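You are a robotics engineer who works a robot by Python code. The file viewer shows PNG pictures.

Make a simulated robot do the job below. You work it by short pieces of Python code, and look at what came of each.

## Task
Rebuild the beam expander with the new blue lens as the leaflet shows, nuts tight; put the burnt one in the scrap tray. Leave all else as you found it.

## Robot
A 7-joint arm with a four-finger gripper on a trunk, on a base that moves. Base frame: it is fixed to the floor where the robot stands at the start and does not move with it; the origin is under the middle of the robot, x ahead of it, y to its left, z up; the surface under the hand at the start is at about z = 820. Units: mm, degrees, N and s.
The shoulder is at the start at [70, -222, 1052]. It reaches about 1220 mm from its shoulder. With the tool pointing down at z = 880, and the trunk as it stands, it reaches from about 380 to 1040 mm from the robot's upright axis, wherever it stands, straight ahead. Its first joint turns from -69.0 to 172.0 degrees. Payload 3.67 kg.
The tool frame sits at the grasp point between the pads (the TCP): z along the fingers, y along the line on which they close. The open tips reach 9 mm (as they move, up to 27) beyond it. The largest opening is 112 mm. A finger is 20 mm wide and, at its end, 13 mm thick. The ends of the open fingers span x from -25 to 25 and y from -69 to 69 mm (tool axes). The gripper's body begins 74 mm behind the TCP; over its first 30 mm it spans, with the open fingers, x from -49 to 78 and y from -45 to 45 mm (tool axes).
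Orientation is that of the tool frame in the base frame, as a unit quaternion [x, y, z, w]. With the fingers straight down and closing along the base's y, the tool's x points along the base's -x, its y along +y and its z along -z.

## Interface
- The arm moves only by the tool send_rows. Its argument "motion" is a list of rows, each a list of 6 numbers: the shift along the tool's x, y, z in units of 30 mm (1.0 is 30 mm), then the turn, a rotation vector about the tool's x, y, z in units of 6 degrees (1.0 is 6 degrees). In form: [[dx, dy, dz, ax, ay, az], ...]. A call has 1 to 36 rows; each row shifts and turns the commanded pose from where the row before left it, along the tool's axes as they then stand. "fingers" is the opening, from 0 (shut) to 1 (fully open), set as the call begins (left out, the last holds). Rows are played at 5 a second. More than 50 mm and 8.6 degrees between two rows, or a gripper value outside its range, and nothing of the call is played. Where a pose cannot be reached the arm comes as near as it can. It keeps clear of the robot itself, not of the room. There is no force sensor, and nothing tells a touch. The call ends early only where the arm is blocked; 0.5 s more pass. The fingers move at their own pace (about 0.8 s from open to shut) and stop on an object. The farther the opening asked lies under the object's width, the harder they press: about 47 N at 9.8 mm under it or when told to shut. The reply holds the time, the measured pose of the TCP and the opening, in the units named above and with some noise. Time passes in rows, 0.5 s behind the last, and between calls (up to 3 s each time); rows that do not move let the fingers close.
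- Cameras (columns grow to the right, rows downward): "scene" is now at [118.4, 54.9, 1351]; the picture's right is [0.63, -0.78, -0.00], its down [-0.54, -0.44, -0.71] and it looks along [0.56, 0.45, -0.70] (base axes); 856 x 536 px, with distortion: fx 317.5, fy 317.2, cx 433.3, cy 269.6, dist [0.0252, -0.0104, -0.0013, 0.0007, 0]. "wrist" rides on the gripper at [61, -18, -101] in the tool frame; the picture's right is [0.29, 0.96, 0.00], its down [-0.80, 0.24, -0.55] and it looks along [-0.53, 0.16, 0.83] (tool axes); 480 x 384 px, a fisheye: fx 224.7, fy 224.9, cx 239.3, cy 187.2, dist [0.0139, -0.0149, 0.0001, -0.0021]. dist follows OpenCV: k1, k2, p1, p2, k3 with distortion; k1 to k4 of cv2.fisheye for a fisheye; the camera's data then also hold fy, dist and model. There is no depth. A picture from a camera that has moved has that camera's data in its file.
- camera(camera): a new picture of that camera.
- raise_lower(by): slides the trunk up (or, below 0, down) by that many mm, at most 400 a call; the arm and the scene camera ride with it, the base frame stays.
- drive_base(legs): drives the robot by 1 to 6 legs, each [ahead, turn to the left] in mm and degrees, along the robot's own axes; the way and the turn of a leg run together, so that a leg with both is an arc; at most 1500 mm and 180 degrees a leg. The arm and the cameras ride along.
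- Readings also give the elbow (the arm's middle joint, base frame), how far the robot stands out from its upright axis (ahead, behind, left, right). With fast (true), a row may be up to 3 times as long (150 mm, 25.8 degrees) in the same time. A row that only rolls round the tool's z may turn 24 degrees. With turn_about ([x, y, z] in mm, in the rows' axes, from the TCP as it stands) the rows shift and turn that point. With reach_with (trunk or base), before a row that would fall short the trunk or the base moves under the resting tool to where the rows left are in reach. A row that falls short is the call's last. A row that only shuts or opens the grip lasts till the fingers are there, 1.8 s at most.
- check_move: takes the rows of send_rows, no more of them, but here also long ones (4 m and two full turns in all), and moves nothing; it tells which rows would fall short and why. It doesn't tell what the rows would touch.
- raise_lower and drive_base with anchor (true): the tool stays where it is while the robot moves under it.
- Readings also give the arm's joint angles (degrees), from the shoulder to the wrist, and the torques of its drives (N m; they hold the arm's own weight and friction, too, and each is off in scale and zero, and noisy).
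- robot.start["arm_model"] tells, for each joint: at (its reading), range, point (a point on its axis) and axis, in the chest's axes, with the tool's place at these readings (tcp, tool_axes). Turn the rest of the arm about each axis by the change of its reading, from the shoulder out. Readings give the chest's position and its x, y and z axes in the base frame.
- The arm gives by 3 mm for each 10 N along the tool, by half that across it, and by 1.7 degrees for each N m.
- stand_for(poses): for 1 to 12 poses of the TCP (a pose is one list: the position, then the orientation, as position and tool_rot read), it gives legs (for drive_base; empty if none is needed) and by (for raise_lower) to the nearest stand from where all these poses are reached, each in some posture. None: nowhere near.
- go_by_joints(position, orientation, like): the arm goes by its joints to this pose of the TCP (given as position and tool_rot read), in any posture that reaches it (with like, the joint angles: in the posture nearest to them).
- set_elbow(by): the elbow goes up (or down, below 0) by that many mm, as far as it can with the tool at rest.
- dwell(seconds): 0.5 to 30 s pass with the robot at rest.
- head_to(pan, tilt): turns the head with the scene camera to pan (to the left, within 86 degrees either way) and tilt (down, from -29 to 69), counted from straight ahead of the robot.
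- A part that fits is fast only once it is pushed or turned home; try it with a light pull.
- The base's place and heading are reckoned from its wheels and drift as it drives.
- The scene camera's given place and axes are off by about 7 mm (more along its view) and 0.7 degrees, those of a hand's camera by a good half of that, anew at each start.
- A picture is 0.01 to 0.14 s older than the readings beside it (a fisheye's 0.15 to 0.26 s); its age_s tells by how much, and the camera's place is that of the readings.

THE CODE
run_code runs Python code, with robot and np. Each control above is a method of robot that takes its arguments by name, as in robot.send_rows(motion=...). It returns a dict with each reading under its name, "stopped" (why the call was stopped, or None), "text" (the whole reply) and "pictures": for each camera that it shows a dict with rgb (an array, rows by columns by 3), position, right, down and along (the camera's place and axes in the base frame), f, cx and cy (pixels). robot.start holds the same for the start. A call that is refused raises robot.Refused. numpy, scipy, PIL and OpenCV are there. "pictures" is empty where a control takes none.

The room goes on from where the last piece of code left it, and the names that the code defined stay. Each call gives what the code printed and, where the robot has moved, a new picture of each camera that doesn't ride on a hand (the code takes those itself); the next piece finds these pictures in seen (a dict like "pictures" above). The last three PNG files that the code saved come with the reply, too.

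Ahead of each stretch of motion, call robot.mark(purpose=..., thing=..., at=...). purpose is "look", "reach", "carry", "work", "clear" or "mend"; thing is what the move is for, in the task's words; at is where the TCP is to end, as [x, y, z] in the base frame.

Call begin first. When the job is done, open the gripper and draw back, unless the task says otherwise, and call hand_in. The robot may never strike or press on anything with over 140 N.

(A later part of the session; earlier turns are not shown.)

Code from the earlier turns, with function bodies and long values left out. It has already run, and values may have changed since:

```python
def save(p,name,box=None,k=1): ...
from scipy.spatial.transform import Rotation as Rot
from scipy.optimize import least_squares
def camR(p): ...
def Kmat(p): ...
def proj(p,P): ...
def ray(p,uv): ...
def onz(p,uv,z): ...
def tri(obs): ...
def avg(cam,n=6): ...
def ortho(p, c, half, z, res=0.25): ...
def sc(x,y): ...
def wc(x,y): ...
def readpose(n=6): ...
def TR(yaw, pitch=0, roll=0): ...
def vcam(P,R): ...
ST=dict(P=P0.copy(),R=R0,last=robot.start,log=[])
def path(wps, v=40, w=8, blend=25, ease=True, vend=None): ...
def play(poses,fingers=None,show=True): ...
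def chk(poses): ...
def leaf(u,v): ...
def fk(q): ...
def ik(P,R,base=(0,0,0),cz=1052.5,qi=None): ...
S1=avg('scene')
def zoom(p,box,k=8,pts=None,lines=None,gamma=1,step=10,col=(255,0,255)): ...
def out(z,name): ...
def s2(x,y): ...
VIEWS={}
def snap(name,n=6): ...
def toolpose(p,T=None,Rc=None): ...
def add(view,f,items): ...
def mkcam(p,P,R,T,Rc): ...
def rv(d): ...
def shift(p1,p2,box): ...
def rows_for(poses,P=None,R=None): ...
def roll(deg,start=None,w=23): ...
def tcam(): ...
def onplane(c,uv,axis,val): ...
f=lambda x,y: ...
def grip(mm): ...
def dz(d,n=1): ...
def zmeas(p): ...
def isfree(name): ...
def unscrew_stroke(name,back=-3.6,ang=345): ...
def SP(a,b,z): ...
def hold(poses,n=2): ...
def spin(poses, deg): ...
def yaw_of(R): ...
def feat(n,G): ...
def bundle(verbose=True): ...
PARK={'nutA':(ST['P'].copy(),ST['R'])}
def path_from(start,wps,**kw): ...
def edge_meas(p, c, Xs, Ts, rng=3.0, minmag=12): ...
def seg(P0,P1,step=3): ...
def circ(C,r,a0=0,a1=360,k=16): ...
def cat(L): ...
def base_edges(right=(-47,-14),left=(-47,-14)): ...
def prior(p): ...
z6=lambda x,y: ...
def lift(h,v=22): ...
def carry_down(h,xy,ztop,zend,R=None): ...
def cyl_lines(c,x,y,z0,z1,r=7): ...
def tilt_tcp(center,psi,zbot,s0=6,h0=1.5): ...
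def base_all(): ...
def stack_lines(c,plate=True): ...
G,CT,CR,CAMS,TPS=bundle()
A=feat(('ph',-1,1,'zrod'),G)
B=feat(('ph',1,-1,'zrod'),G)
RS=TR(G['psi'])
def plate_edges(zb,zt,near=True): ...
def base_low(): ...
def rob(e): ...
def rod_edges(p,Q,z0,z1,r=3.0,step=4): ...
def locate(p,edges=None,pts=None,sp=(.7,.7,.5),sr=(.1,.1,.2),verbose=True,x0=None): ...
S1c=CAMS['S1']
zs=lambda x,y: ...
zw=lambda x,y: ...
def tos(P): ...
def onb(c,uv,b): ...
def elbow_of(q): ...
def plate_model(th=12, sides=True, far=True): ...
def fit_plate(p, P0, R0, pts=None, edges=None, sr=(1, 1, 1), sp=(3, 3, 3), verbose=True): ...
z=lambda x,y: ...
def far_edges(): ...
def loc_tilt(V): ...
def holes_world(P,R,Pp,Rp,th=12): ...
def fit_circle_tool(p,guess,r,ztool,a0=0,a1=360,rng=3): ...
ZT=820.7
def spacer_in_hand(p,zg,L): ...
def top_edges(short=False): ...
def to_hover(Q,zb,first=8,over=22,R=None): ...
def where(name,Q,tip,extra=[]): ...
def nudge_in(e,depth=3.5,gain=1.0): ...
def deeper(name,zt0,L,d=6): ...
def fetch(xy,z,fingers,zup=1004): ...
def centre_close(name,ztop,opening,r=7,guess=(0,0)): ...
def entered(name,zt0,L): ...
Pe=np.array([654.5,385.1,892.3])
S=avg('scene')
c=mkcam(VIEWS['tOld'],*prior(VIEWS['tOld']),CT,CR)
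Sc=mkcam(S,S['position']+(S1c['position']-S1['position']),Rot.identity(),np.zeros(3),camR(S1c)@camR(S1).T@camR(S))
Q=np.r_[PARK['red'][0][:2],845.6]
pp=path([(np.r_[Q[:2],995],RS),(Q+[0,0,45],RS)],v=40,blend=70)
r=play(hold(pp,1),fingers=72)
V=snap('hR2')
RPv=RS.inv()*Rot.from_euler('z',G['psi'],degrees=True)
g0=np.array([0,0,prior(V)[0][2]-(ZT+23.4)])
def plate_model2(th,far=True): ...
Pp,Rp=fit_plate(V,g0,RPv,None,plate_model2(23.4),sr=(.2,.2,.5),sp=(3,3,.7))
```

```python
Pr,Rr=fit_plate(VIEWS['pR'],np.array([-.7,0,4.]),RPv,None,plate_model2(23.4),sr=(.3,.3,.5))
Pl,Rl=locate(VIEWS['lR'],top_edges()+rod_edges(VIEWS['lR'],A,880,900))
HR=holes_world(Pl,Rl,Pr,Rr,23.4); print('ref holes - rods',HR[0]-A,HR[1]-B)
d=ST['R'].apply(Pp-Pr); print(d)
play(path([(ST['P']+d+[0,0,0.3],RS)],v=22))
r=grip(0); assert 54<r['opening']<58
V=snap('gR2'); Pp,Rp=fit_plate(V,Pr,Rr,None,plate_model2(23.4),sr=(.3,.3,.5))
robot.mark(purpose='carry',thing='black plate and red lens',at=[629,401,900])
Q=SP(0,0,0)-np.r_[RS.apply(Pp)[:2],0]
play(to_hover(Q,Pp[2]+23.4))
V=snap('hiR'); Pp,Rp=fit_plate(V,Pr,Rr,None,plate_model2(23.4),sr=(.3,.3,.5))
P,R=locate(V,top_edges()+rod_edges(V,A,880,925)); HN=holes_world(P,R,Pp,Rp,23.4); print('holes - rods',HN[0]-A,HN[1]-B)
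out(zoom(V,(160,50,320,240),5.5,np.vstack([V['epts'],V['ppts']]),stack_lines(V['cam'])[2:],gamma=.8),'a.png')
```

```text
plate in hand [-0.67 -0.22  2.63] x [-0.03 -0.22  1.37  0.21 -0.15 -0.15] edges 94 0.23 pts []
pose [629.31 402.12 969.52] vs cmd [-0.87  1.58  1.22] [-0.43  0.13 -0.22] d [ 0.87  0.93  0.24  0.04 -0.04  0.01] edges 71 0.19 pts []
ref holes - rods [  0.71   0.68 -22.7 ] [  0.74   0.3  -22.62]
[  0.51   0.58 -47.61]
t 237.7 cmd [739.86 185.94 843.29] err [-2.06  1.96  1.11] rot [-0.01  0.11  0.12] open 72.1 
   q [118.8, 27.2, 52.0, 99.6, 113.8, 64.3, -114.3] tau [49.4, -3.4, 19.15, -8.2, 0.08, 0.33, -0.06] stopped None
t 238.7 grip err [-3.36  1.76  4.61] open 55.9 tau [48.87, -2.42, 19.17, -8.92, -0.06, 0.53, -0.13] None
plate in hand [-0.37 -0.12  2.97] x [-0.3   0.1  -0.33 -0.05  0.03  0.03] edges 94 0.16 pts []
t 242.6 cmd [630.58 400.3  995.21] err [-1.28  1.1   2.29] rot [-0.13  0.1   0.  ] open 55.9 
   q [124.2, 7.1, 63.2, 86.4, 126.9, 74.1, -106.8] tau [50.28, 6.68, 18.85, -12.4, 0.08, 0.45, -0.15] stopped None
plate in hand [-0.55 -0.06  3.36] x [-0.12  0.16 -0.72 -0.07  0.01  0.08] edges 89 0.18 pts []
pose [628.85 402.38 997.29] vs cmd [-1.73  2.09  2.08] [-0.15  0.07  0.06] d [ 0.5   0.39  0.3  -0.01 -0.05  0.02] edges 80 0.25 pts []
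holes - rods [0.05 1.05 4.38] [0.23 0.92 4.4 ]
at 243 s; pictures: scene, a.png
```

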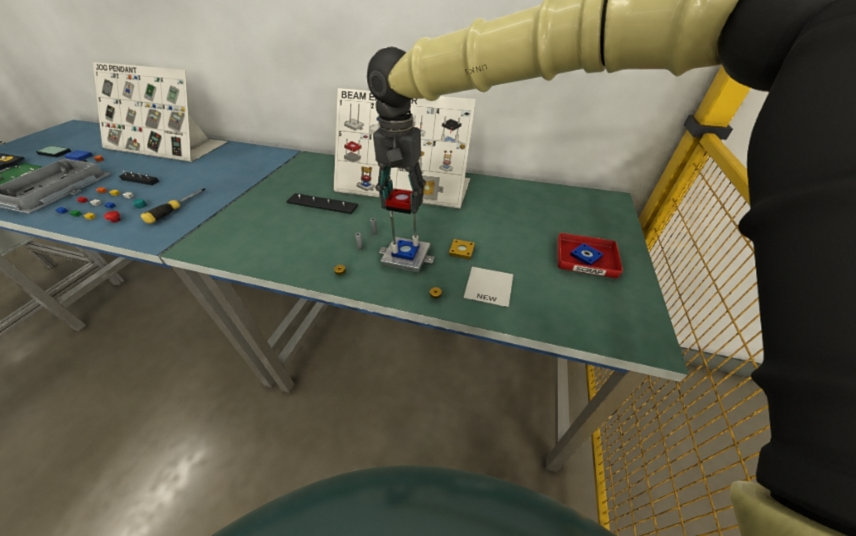

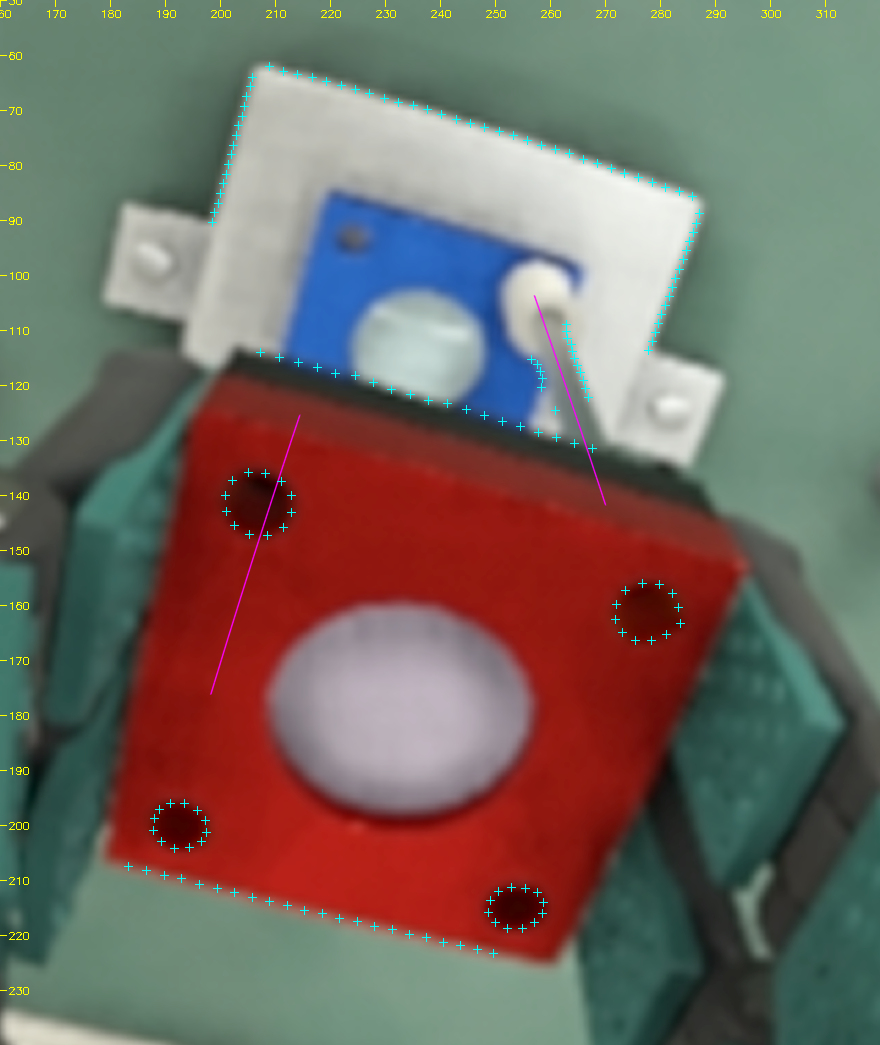

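```python
nudge_in(np.array([-0.3,0.8,4.4]),3.5)
V=snap('iR'); Pp2,Rp2=fit_plate(V,Pp,Rp,None,plate_model2(23.4),sr=(.3,.3,.5))
P,R=locate(V,top_edges()+rod_edges(V,A,880,920)); HN=holes_world(P,R,Pp,Rp,23.4); print('holes - rods',HN[0]-A,HN[1]-B)
```

```text
t 243.7 cmd [630.88 399.5  987.31] err [-2.08  2.    1.69] rot [-0.13  0.1   0.  ] open 55.9 
   q [123.7, 7.1, 63.0, 86.6, 126.4, 73.6, -106.6] tau [51.35, 7.0, 18.83, -12.25, -0.07, 0.39, -0.17] stopped None
plate in hand [-0.51 -0.07  3.32] x [-0.04 -0.01  0.04 -0.01  0.04  0.1 ] edges 94 0.26 pts []
pose [629.25 402.62 990.29] vs cmd [-1.64  3.12  2.98] [-0.15  0.06  0.03] d [ 1.16  0.68  0.72  0.01 -0.08  0.02] edges 80 0.4 pts []
holes - rods [ 0.45  1.29 -2.63] [ 0.62  1.14 -2.61]
at 244 s; pictures: scene
```

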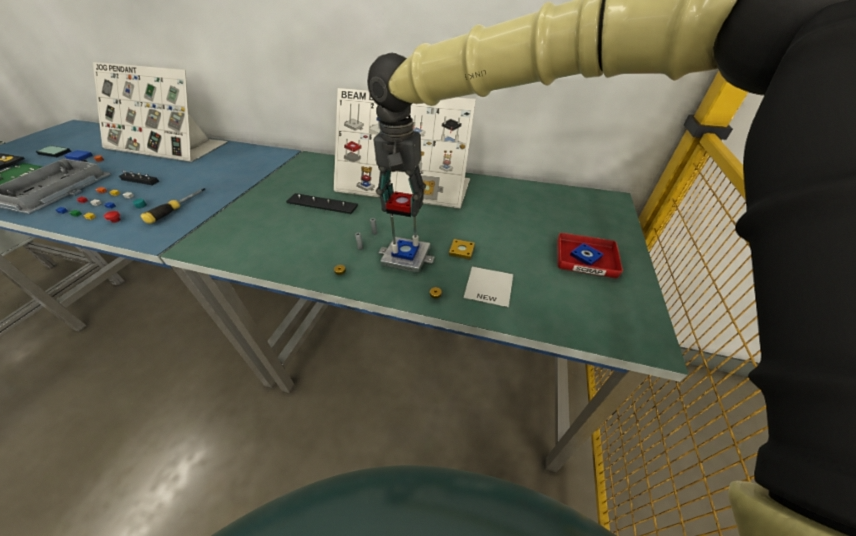

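```python
for k in ('lR','hiR','iR'):
    P,R=locate(VIEWS[k],top_edges(),verbose=False); HN=holes_world(P,R,*((Pr,Rr) if k=='lR' else (Pp,Rp)),23.4); print(k,HN[0]-A,HN[1]-B)
P=ST['P']+[0,-0.7,0]
play(hold([(P+[0,0,-z],RS) for z in (1,2.7,5)],1))
V=snap('iR2'); P,R=locate(V,top_edges()); HN=holes_world(P,R,Pp,Rp,23.4); print('holes - rods',HN[0]-A,HN[1]-B)
```

```text
lR [  0.73   0.66 -22.69] [  0.75   0.28 -22.62]
hiR [0.15 0.95 4.4 ] [0.33 0.8  4.38]
iR [ 0.56  1.16 -2.61] [ 0.72  0.99 -2.62]
t 244.8 cmd [630.88 398.8  982.31] err [-2.18  2.1   2.79] rot [-0.01  0.11  0.12] open 55.9 
   q [123.8, 7.1, 62.3, 87.0, 126.6, 72.8, -106.8] tau [50.26, 7.75, 18.04, -11.55, -0.21, 0.98, -0.13] stopped None
pose [629.21 400.96 985.15] vs cmd [-1.67  2.16  2.84] [-0.08  0.07  0.14] d [ 0.43 -0.31  0.06 -0.02 -0.02 -0.03] edges 63 0.09 pts []
holes - rods [ 0.38 -0.38 -7.74] [ 0.61 -0.44 -7.77]
at 245 s; pictures: scene
```

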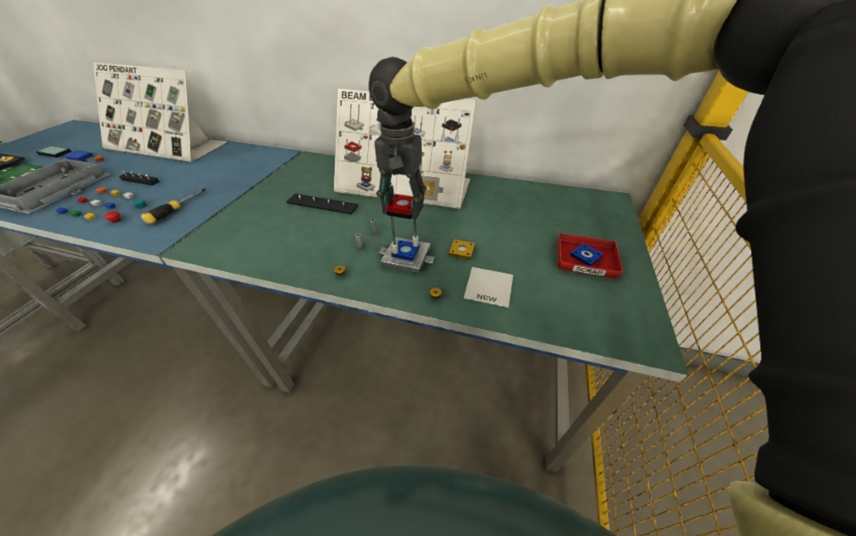

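```python
P=ST['P']+[0,0.4,0]
play(hold([(P+[0,0,-z],RS) for z in (2,4.5,7,10)],1))
V=snap('iR3'); P,R=locate(V,top_edges()); assert P[2]-ST['P'][2]<4
Pe=np.r_[ST['P'][:2]+[0,0.3],896.3]
pp=path([(Pe+[0,0,7],RS)],v=18)+[(Pe+[0,0,z],RS) for z in (3,1,0)]
play(hold(pp,1))
V=snap('sR'); P,R=locate(V,top_edges(True)); Pp2,Rp2=fit_plate(V,Pp,Rp,None,plate_model2(23.4)[::3]+plate_model2(23.4)[4:5],sr=(.3,.3,.5)); print('top of red',(P+R.apply(Pp2))[2],G['zr'])
out(np.hstack([zoom(VIEWS['gR'],(170,60,320,240),4.2),zoom(V,(170,60,320,240),4.2)]),'a.png')
```

```text
t 245.8 cmd [630.88 399.2  972.31] err [-2.38  0.8   7.99] rot [-0.    0.    0.12] open 55.9 
   q [123.4, 6.9, 62.2, 87.1, 126.2, 72.4, -106.5] tau [43.82, 3.46, 15.27, -9.19, 0.04, 0.09, -0.05] stopped None
pose [629.08 401.05 981.06] vs cmd [-1.81  1.85  8.74] [-0.03 -0.05  0.09] d [ 0.8   0.32  0.03  0.02 -0.04 -0.04] edges 63 0.09 pts []
Traceback (most recent call last):
  File "code90", line 4, in <module>
    V=snap('iR3'); P,R=locate(V,top_edges()); assert P[2]-ST['P'][2]<4
                                                     ^^^^^^^^^^^^^^^^^
AssertionError
at 246 s; pictures: scene
```

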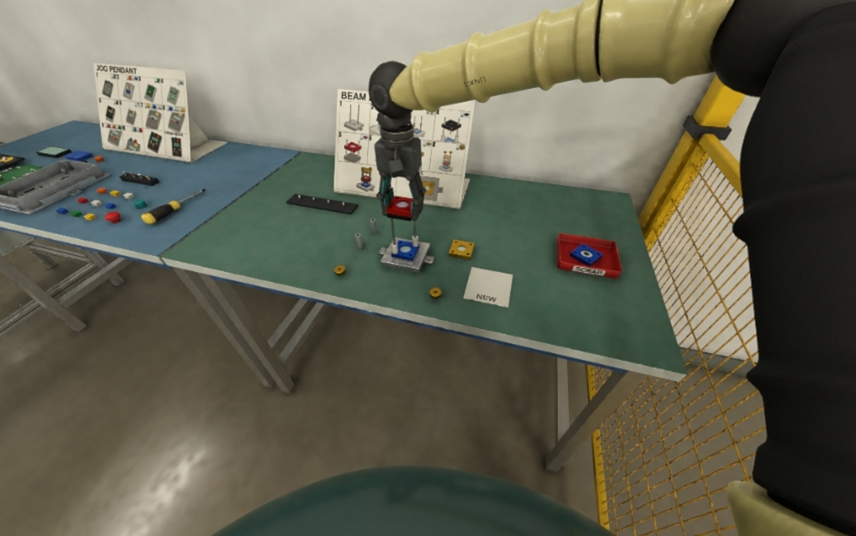

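```python
Pp2,Rp2=fit_plate(V,Pp,Rp,None,plate_model2(0),sr=(.5,.5,.5)); HN=holes_world(P,R,Pp2,Rp2,12); print('red holes - rods',HN[0]-A,HN[1]-B)
def black_x(p,Pp,Rp):
    w=G['w']; X,T=seg([-w,-w+5,-23.4],[-w,w-5,-23.4],2); c=tcam(); n,q,ok=edge_meas(p,c,Pp+Rp.apply(X),Rp.apply(T),rng=2,minmag=6)
    s=least_squares(lambda d: rob(((proj(c,Pp+Rp.apply(X[ok]+[d[0],0,0]))-q[ok])*n[ok]).sum(1)/.3),[0.]); return s.x[0]
for k in ('gR','lR','pR','gR2','hiR','iR3'):
    pp_,rp_=fit_plate(VIEWS[k],Pp,Rp,None,plate_model2(0)[::3]+plate_model2(0)[4:],sr=(.3,.3,.5),verbose=False); print(k,pp_,black_x(VIEWS[k],pp_,rp_))
out(np.hstack([zoom(VIEWS['lR'],(180,100,305,230),5.2,gamma=.6),zoom(V,(180,100,305,230),5.2,gamma=.6)]),'a.png')
```

```text
plate in hand [-0.54 -0.05  3.31] x [-0.01  0.01  0.05 -0.08  0.07 -0.08] edges 70 0.16 pts []
red holes - rods [ 0.28 -0.26 -0.43] [ 0.45 -0.42 -0.37]
gR [-0.88 -0.27  2.97] -0.10219637700428713
lR [-0.79 -0.2   2.92] 0.03997694467402949
pR [-0.69 -0.21  2.56] -0.042965296675922
gR2 [-0.58 -0.06  3.22] -0.19932274781592738
hiR [-0.71 -0.03  3.55] -0.10565021215702013
iR3 [-0.68 -0.05  3.53] -0.07750562263050528
at 246 s; pictures: a.png
```

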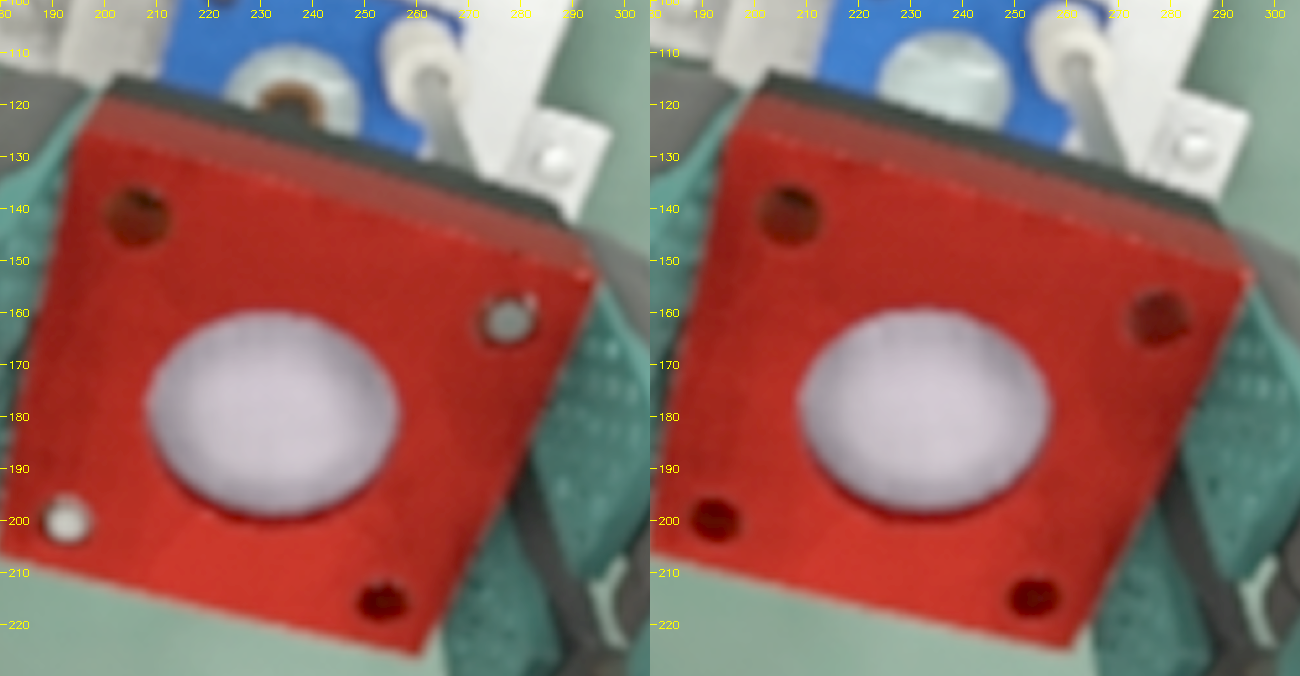

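```python
robot.mark(purpose='mend',thing='black plate and red lens',at=[629,402,977])
P=ST['P']+[0.2,0.7,0]
play(hold([(ST['P']+[0,0,4],RS),(P+[0,0,7.5],RS)],1))
V=snap('iR4'); Pv,R=locate(V,top_edges()); HN=holes_world(Pv,R,Pp,Rp,12); print('red holes - rods',HN[0]-A,HN[1]-B)
```

```text
t 246.9 cmd [631.08 399.9  979.81] err [-0.68  0.9   2.29] rot [-0.13  0.1   0.  ] open 55.9 
   q [123.5, 7.0, 62.4, 87.0, 126.3, 72.8, -106.5] tau [49.92, 6.84, 18.57, -11.47, 0.13, 0.46, -0.17] stopped None
pose [629.55 401.89 982.48] vs cmd [-1.53  2.    2.66] [-0.13  0.1   0.  ] d [-0.68  0.35  0.28  0.02  0.04 -0.  ] edges 63 0.14 pts []
red holes - rods [0.75 0.58 0.98] [0.9  0.41 0.96]
at 247 s; pictures: scene
```

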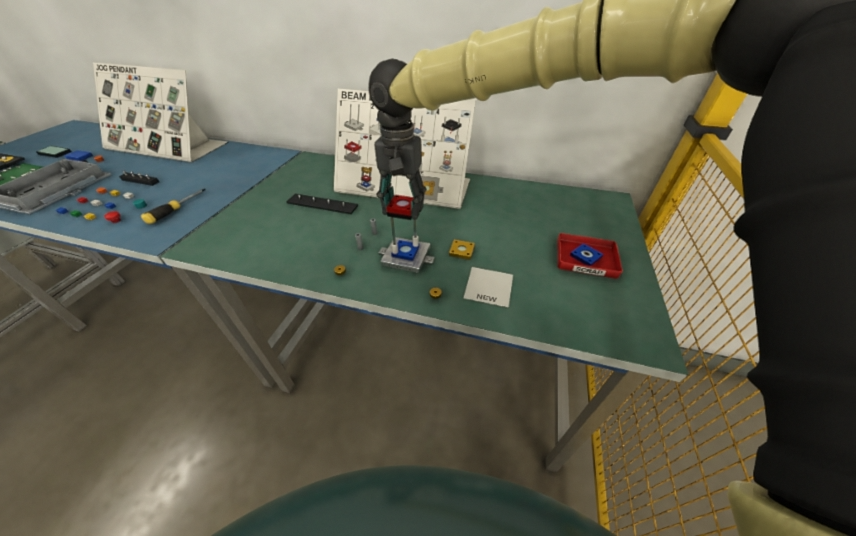

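```python
P=ST['P']+[-0.2,-0.3,0]
play(hold([(P+[0,0,-z],RS) for z in (1,2.5,4.5)],1))
V=snap('iR5'); Pv,R=locate(V,top_edges()); HN=holes_world(Pv,R,Pp,Rp,12); print('red holes - rods',HN[0]-A,HN[1]-B)
```

```text
t 247.7 cmd [630.88 399.6  975.31] err [-2.18 -0.2   5.79] rot [-0.  0.  0.] open 55.9 
   q [123.4, 7.0, 62.3, 87.1, 126.1, 72.5, -106.4] tau [47.84, 5.52, 16.84, -10.74, 0.07, 0.7, -0.17] stopped None
pose [629.27 400.93 981.11] vs cmd [-1.61  1.34  5.79] [-0.03 -0.03  0.01] d [ 0.91  0.95  0.06  0.05 -0.04 -0.02] edges 63 0.14 pts []
red holes - rods [ 0.5  -0.36 -0.42] [ 0.66 -0.53 -0.38]
at 248 s; pictures: scene
```

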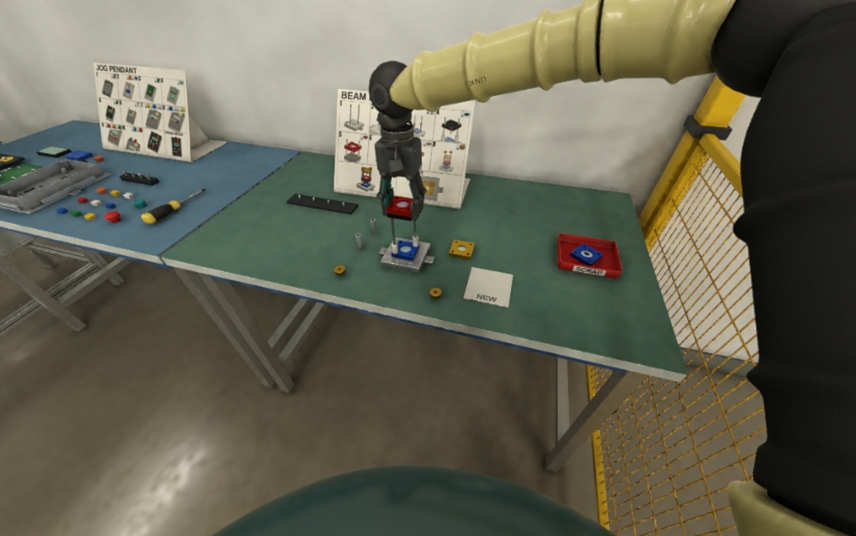

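```python
P=ST['P'].copy()
play(hold([(P+[0,0.7,0],RS),(P+[0,1.4,0],RS)],1))
V=snap('iR6'); Pv,R=locate(V,top_edges()); HN=holes_world(Pv,R,Pp,Rp,12); print('red holes - rods',HN[0]-A,HN[1]-B)
```

```text
t 248.6 cmd [630.88 401.   975.31] err [-2.48  1.7   2.49] rot [-0.13  0.1   0.12] open 55.9 
   q [123.3, 6.7, 62.3, 87.0, 126.1, 72.6, -106.4] tau [51.77, 5.12, 19.43, -12.63, 0.13, -0.22, -0.17] stopped None
pose [628.9  402.16 977.94] vs cmd [-1.98  1.16  2.62] [-0.2   0.03  0.13] d [ 0.87 -0.39 -0.08 -0.02 -0.05  0.01] edges 63 0.13 pts []
red holes - rods [ 0.08  0.78 -3.61] [ 0.31  0.7  -3.53]
at 249 s; pictures: scene
```

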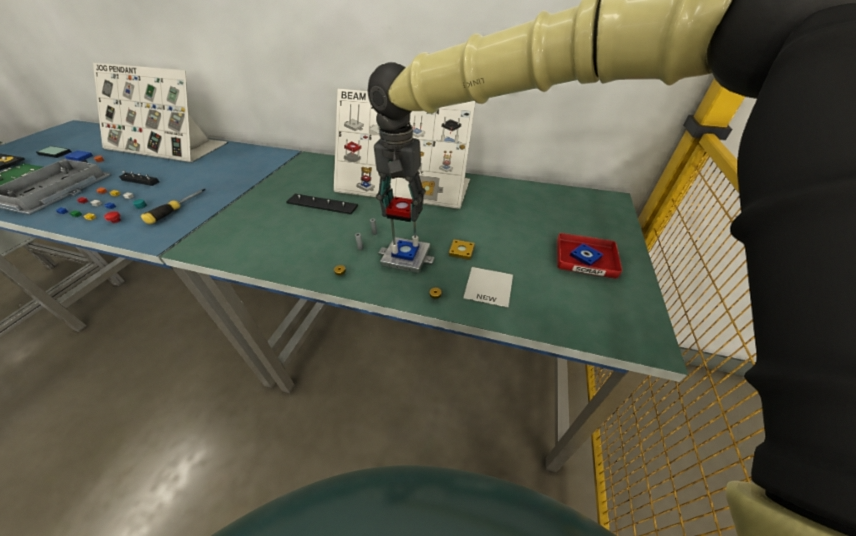

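```python
robot.mark(purpose='carry',thing='black plate and red lens',at=[629,401,899])
P=ST['P']+[0.1,-0.6,0]
r=play([(P+[0,0,-z],RS) for z in (3,8,15)]); assert r['position'][2]-ST['P'][2]<4.2
Pe=np.r_[ST['P'][:2],896.0]
pp=path([(Pe+[0,0,7],RS)],v=18)+[(Pe+[0,0,z],RS) for z in (3,1,0)]
play(hold(pp,1))
V=snap('sR'); P,R=locate(V,top_edges(True)); print('top of red',(P+R.apply(Pp))[2],G['zr'])
out(np.hstack([zoom(VIEWS['gR'],(170,60,320,240),4.2),zoom(V,(170,60,320,240),4.2)]),'a.png')
```

```text
t 249.7 cmd [630.98 400.4  960.31] err [-1.98  1.6   1.89] rot [-0.13  0.1   0.  ] open 55.9 
   q [122.5, 6.8, 61.9, 87.6, 125.3, 71.5, -105.9] tau [50.66, 4.82, 19.93, -12.06, 0.13, 0.04, -0.09] stopped None
t 251.8 cmd [630.98 400.4  896.  ] err [-3.48  1.7   2.2 ] rot [-0.13  0.1   0.12] open 55.9 
   q [119.4, 5.9, 59.3, 89.0, 122.6, 67.0, -104.5] tau [51.98, 4.99, 19.69, -11.12, 0.13, -0.33, -0.06] stopped None
pose [628.82 402.15 899.61] vs cmd [-2.16  1.76  3.61] [-0.15  0.1   0.15] d [ 1.41 -0.49  1.   -0.01 -0.01  0.02] edges 53 0.22 pts []
top of red 896.2496990100133 896.645914062681
at 252 s; pictures: scene, a.png
```

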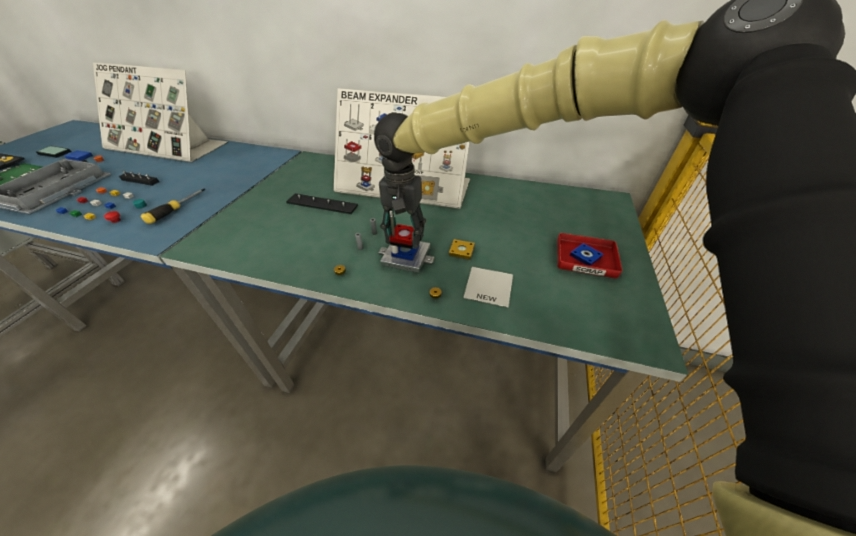

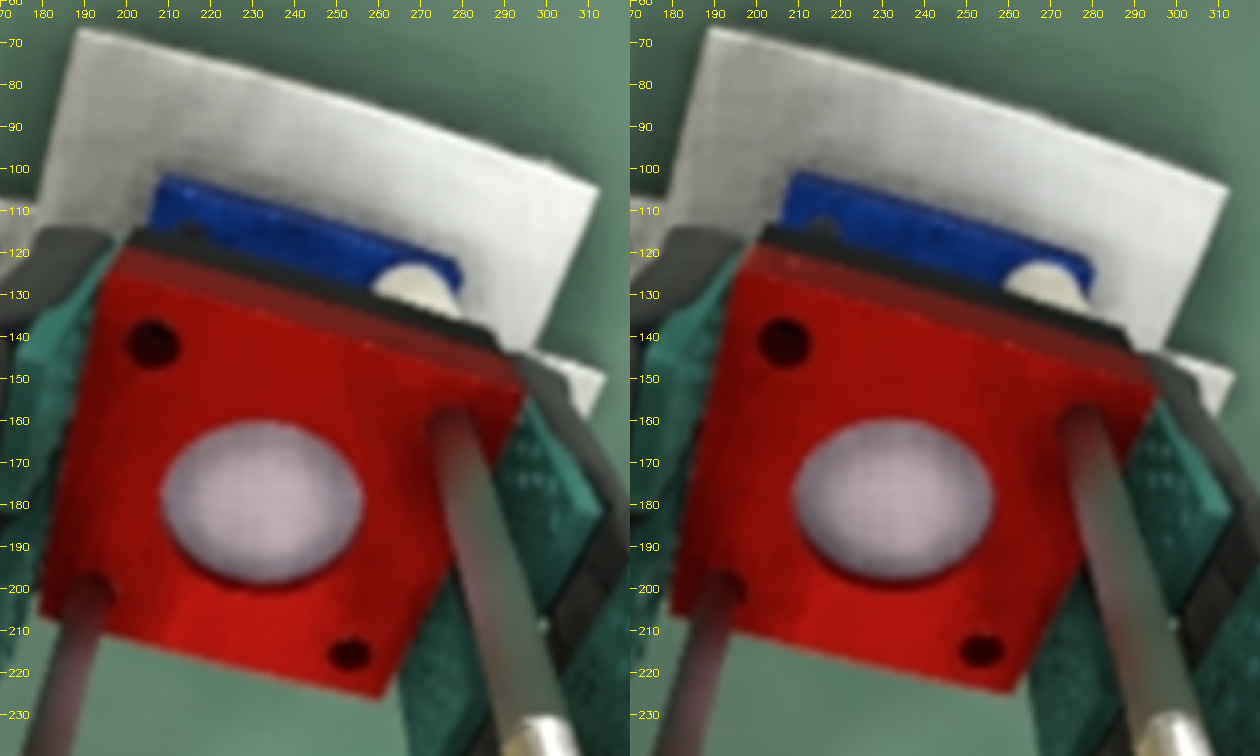

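```python
robot.mark(purpose='clear',thing='black plate and red lens',at=[629,401,1005])
grip(70)
pp=fetch(PARK['greyA'][0],864.5,32); print(np.array([tos(p) for p,_ in pp]))
play(pp[:5],show=False)
robot.mark(purpose='reach',thing='grey spacer',at=[600,524,866])
play(hold(pp[5:],1),fingers=32)
C=centre_close('aGA',ZT+45-1.5,5.5)
```

```text
t 252.6 grip err [-2.98  2.1   2.  ] open 70.4 tau [50.32, 5.53, 17.84, -9.84, 0.09, 0.4, -0.22] None
[[   1.44   -1.42  905.61]
 [   1.44   -1.42  933.07]
 [   1.44   -1.42  960.54]
 [   1.44   -1.42  988.  ]
 [   1.43   -1.2  1006.37]
 [   1.02   24.02 1013.18]
 [   0.43   60.63 1006.25]
 [  -0.13   94.98  997.44]
 [  -0.49  116.92  978.35]
 [  -0.63  125.21  947.96]
 [  -0.63  125.29  910.76]
 [  -0.63  125.29  884.68]
 [  -0.63  125.29  873.5 ]
 [  -0.63  125.29  867.  ]
 [  -0.63  125.29  864.5 ]]
t 256.3 cmd [601.27 523.59 864.5 ] err [-1.87  2.01  1.9 ] rot [-0.13  0.1   0.12] open 32.1 
   q [114.1, -7.4, 60.2, 73.6, 124.7, 68.7, -104.7] tau [52.44, 8.56, 17.26, -10.83, 0.04, 0.4, -0.16] stopped None
top [ 1.36 -0.35  2.73] 19
at 256 s; pictures: scene, a.png
```

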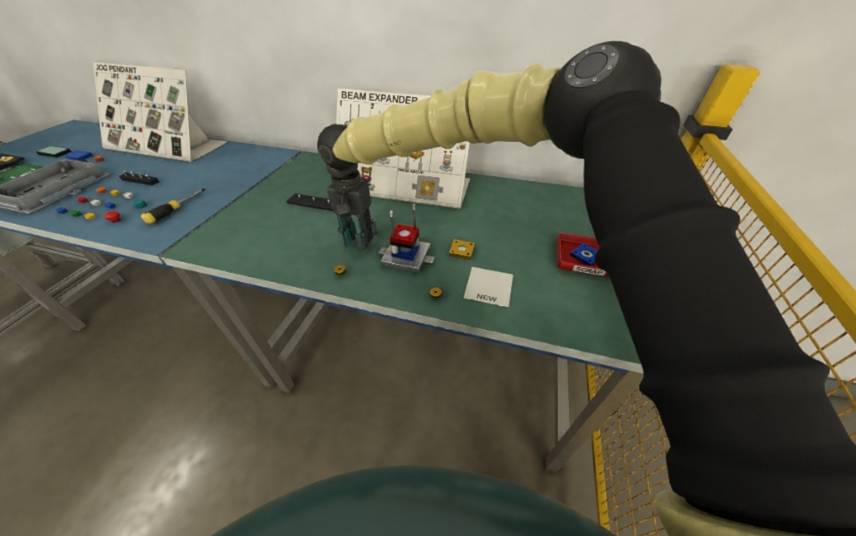

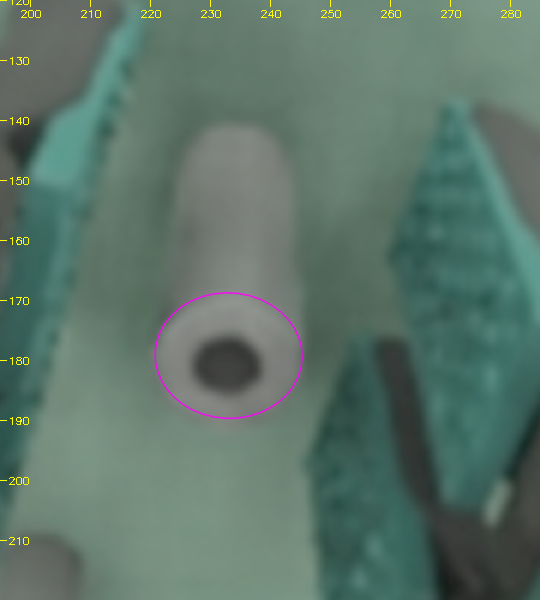

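```python
d=ST['R'].apply([0.4,-0.3,0])
r=play([(ST['P']+d,RS)]*3,fingers=5.5); assert 7<r['opening']<11
V=snap('gGA2'); zt,C,_,_=spacer_in_hand(V,2,45); print(zt,C)
OFF=np.array([-1.7,1.6,2.2])
robot.mark(purpose='carry',thing='grey spacer',at=[605,417,943])
play(to_hover(A,zt+45.3))
V=snap('hiGA'); zt2,C2,_,_=spacer_in_hand(V,zt,45); print(zt2,C2)
P,R=locate(V,top_edges()+rod_edges(V,B,955,965,step=1.5)+rod_edges(V,B,915,950,step=5)); e=P+R.apply([0,0,zt+45.3])-A; print(e)
out(zoom(V,(150,50,300,200),6,np.vstack([V['epts'],proj(V['cam'],[A,B])]),stack_lines(V['cam'])[2:]+cyl_lines(tcam(),0,0,zt,zt+45.3),gamma=.8),'a.png')
```

```text
t 257.2 cmd [600.94 523.21 864.5 ] err [-2.74  2.19  3.2 ] rot [-0.13  0.1   0.12] open 9.2 
   q [114.1, -7.5, 60.2, 73.6, 124.7, 68.7, -104.7] tau [51.91, 9.14, 17.11, -11.47, 0.07, 0.38, -0.17] stopped None
2.243211628229986 [-0.31  0.51 47.24]
t 260.3 cmd [ 607.18  414.95 1015.49] err [-2.68  1.25  2.51] rot [-0.13  0.1   0.12] open 9.2 
   q [125.5, 5.4, 64.5, 85.9, 128.3, 75.1, -105.5] tau [48.73, 7.01, 17.3, -12.17, 0.06, 0.48, -0.11] stopped None
2.342646110661357 [-0.78  0.85 47.34]
pose [ 606.23  416.88 1018.86] vs cmd [-0.94  1.93  3.37] [-0.14  0.04  0.05] d [ 0.9   0.01  0.16  0.03 -0.06 -0.06] edges 83 0.29 pts []
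[0.73 0.22 5.17]
at 260 s; pictures: scene, a.png
```

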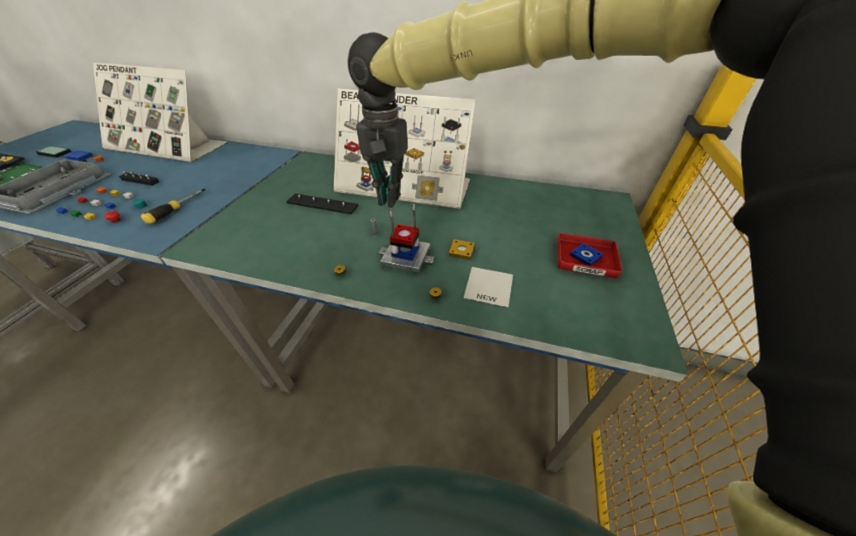

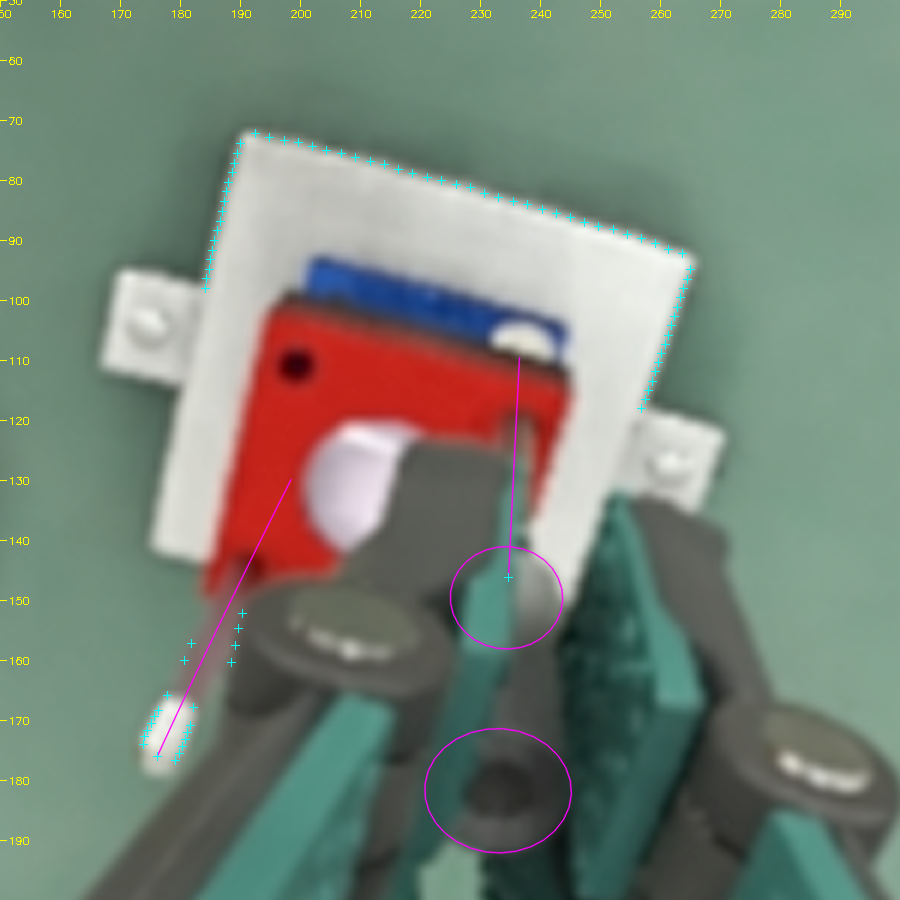

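```python
e[:2]=[0.6,0.2]
nudge_in(e,4.5)
ok=entered('iGA',zt,45.3); assert ok
zend=G['zr']+zt+45.3-3.4; print(zend)
Pe=np.r_[ST['P'][:2]+[0.1,0.2],zend]
pp=[(ST['P']-[0,0,4],RS)]+path_from((ST['P']-[0,0,4],RS),[(Pe+[0,0,6],RS)],v=18)+[(Pe+[0,0,2],RS),(Pe,RS)]
play(pp)
grip(32)
V=snap('sGA'); save(V,'w.png',(120,40,360,280),4)
```

```text
t 261.7 cmd [ 606.58  414.75 1005.82] err [-0.58  1.05  3.38] rot [-0.13  0.1   0.12] open 9.2 
   q [125.0, 5.6, 64.2, 86.6, 127.8, 74.4, -105.1] tau [48.03, 7.41, 17.95, -11.93, 0.01, 0.72, -0.22] stopped None
pose [ 605.2   416.75 1009.13] vs cmd [-1.37  2.    3.31] [-0.07  0.06  0.06] d [ 0.26  1.33  0.2   0.08 -0.01 -0.01] edges 63 0.13 pts []
top in hand 2.250208816891101 [-0.88  0.87 47.55] ez 3.308066002080409 depth 4.566983941253056
940.789125690911
t 263.8 cmd [606.68 414.95 940.79] err [-1.28  0.35  2.61] rot [-0.13  0.1   0.12] open 8.8 
   q [121.9, 4.8, 61.7, 88.7, 125.0, 69.6, -103.4] tau [49.6, 7.39, 17.83, -10.64, 0.01, 0.37, -0.1] stopped None
t 264.4 grip err [-0.98  0.15  2.51] open 32.1 tau [49.01, 7.25, 18.45, -11.16, 0.01, 0.42, -0.13] None
at 264 s; pictures: scene, w.png
```

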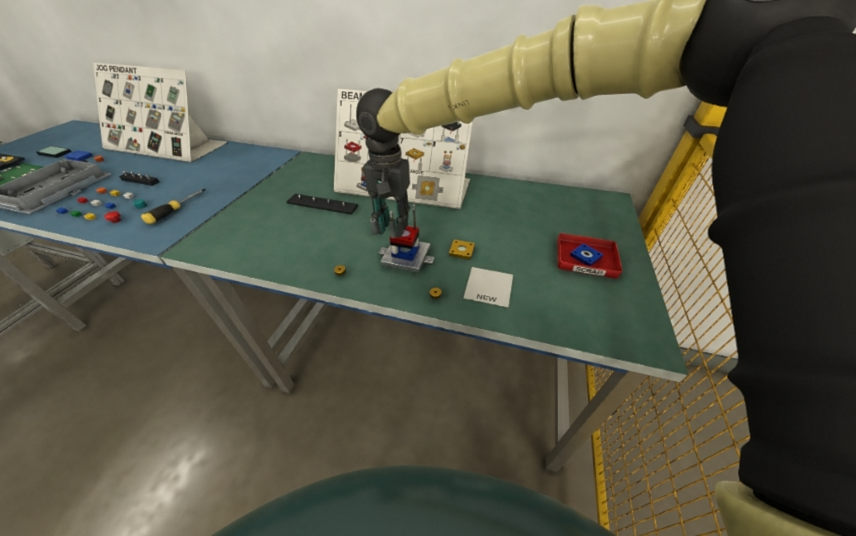

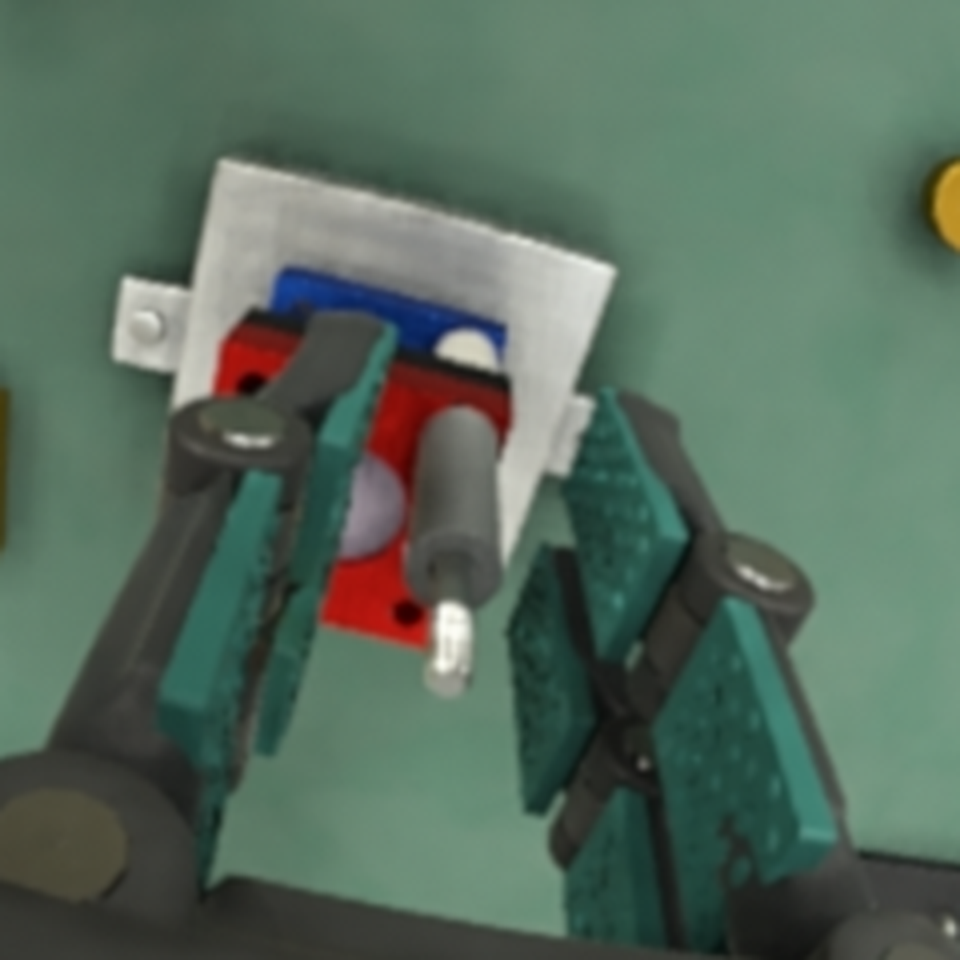

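```python
robot.mark(purpose='reach',thing='grey spacer',at=[671,530,866])
pp=fetch(PARK['greyB'][0]+[-0.3,-0.4,0],864.5,32); print(np.array([tos(p) for p,_ in pp])[::2])
play(hold(pp,1))
C=centre_close('aGB',ZT+45-1.5,5.5)
V=VIEWS['aGB']; Cb,n=fit_circle_tool(V,C,3.3,C[2]); print('bore',Cb,n)
```

```text
[[ -19.1    18.1   947.82]
 [ -19.1    18.1   988.  ]
 [  -5.77   32.66 1014.38]
 [  38.54   81.04 1002.31]
 [  66.49  111.56  970.04]
 [  69.4   114.75  906.88]
 [  69.4   114.75  873.5 ]
 [  69.4   114.75  864.5 ]]
t 267.7 cmd [671.91 528.61 864.5 ] err [-1.21  0.29  3.4 ] rot [-0.14  0.22  0.12] open 32.1 
   q [110.5, -7.7, 59.8, 63.4, 124.5, 72.6, -112.5] tau [55.59, 7.4, 16.7, -10.83, 0.0, 0.38, -0.13] stopped None
top [0.24 0.45 3.63] 24
bore [-0.15  0.39  3.63] 24
at 268 s; pictures: scene, a.png
```

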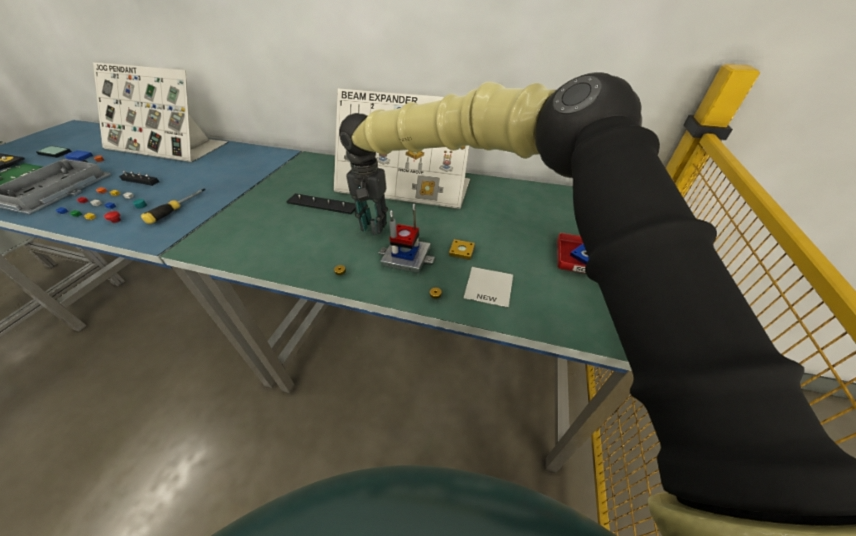

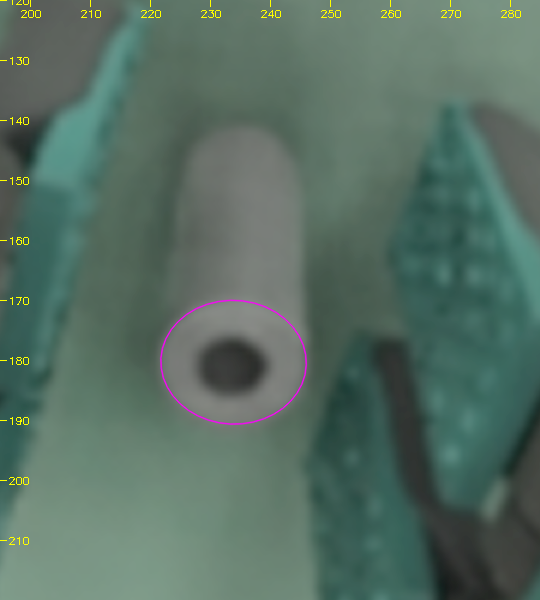

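```python
r=grip(5.5); assert 7<r['opening']<11
V=snap('gGB2'); zt,C,_,_=spacer_in_hand(V,3,45); print(zt,C)
OFF=np.array([-1.3,1.6,3.0])
robot.mark(purpose='carry',thing='grey spacer',at=[653,386,944])
play(to_hover(B,zt+45.3))
V=snap('hiGB'); zt2,C2,_,_=spacer_in_hand(V,zt,45); print(zt2,C2)
P,R=locate(V,top_edges()+rod_edges(V,A,945,965,step=2)); e=P+R.apply([0,0,zt+45.3])-B; print(e)
out(zoom(V,(190,30,340,200),6,np.vstack([V['epts'],proj(V['cam'],[A,B])]),stack_lines(V['cam'])[2:]+cyl_lines(tcam(),0,0,zt,zt+45.3),gamma=.8),'a.png')
```

```text
t 268.5 grip err [-1.21  2.89  2.2 ] open 8.4 tau [55.59, 8.04, 16.6, -10.56, 0.02, 0.38, -0.11] None
2.351699226877848 [-0.11  0.47 47.35]
t 271.8 cmd [ 654.36  384.78 1014.8 ] err [-2.26  1.82  2.1 ] rot [-0.14  0.22  0.12] open 8.4 
   q [124.7, 8.7, 63.1, 84.8, 127.4, 76.2, -109.6] tau [49.87, 5.42, 18.24, -11.85, 0.0, 0.48, -0.19] stopped None
2.1691389184095207 [-0.11  0.66 47.17]
pose [ 651.97  386.63 1017.21] vs cmd [-2.39  1.85  2.42] [-0.18  0.02  0.13] d [ 0.68  0.45  0.32  0.02 -0.13  0.01] edges 75 0.36 pts []
[-1.11  0.11  3.42]
at 272 s; pictures: scene, a.png
```

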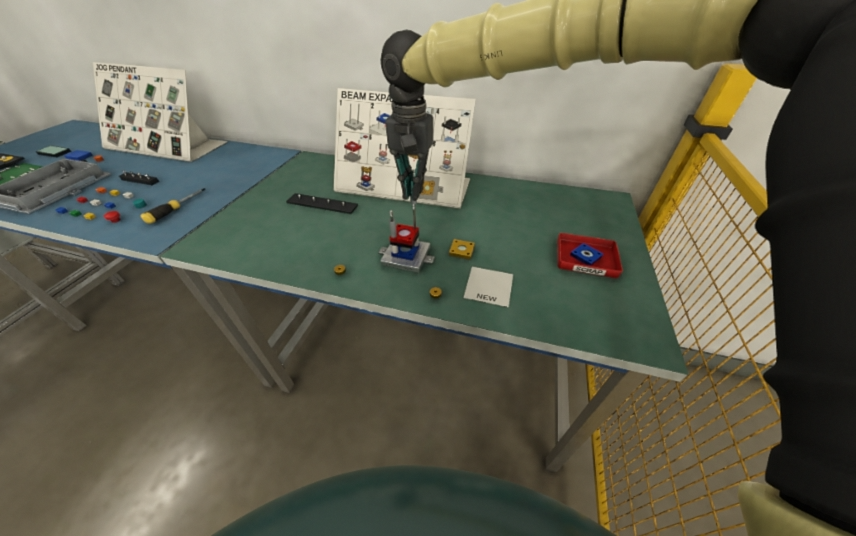

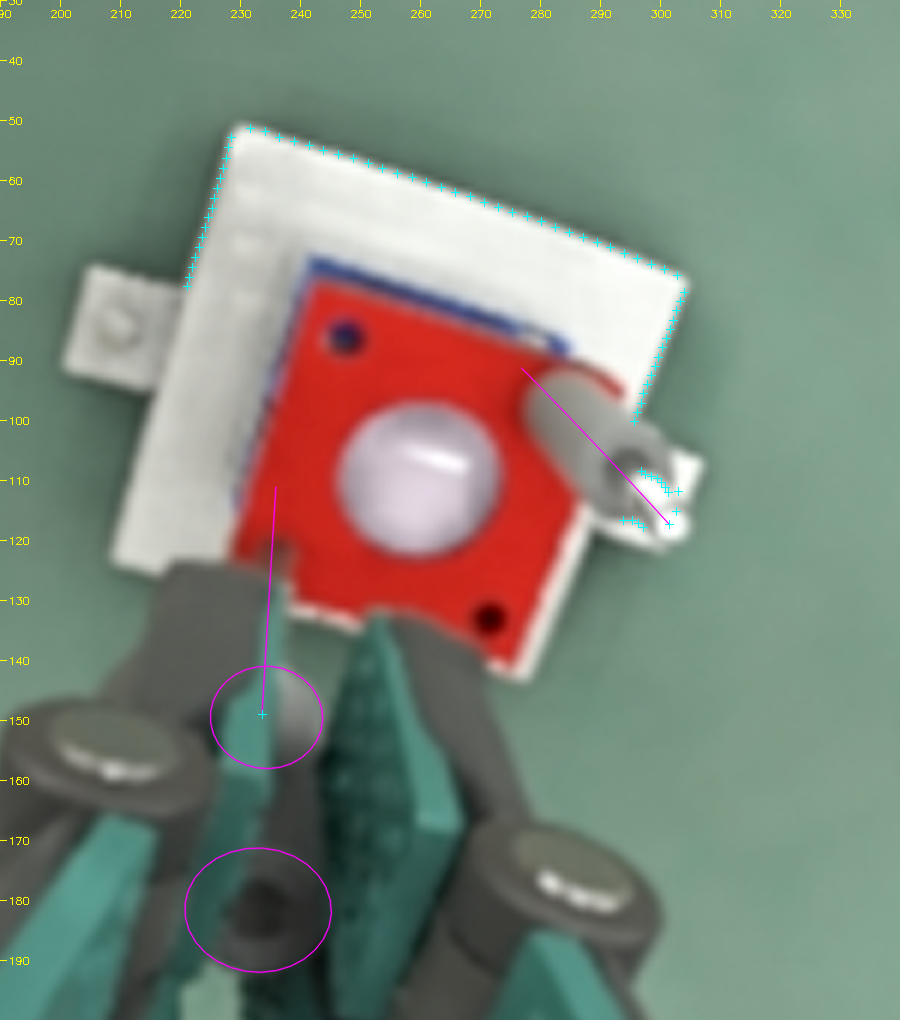

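```python
e[:2]=[-1.2,0.1]
nudge_in(e,4.5)
ok=entered('iGB',zt,45.3); assert ok
zend=G['zr']+zt+45.3-3.2; print(zend)
Pe=np.r_[ST['P'][:2]+[-0.3,0.1],zend]
pp=[(ST['P']-[0,0,4],RS)]+path_from((ST['P']-[0,0,4],RS),[(Pe+[0,0,6],RS)],v=18)+[(Pe+[0,0,2],RS),(Pe,RS)]
play(pp)
grip(32)
V=snap('sGB'); save(V,'w.png',(150,40,390,280),4)
```

```text
t 272.9 cmd [ 655.56  384.68 1006.88] err [-2.16  0.52  4.02] rot [-0.03  0.23  0.12] open 8.4 
   q [124.2, 8.8, 62.9, 85.0, 127.0, 75.6, -109.5] tau [49.32, 5.86, 17.53, -11.57, -0.36, 0.49, -0.14] stopped None
pose [ 654.04  386.37 1010.53] vs cmd [-1.52  1.69  3.65] [-0.08  0.18  0.06] d [ 0.27  0.9   0.13  0.06 -0.01 -0.06] edges 61 0.11 pts []
top in hand 2.1669285834266976 [-0.23  0.61 47.47] ez 3.6457351528783875 depth 3.084894869298182
941.0976132895587
t 275.0 cmd [655.26 384.78 941.1 ] err [-1.16  0.02  2.  ] rot [-0.14  0.22  0.12] open 8.4 
   q [121.1, 8.3, 60.5, 87.3, 124.1, 70.8, -107.8] tau [50.64, 5.57, 18.17, -10.66, -0.12, 0.43, -0.09] stopped None
t 275.9 grip err [-2.06  1.02  1.8 ] open 31.7 tau [51.07, 4.33, 17.89, -10.48, -0.03, 0.34, -0.13] None
at 276 s; pictures: scene, w.png
```

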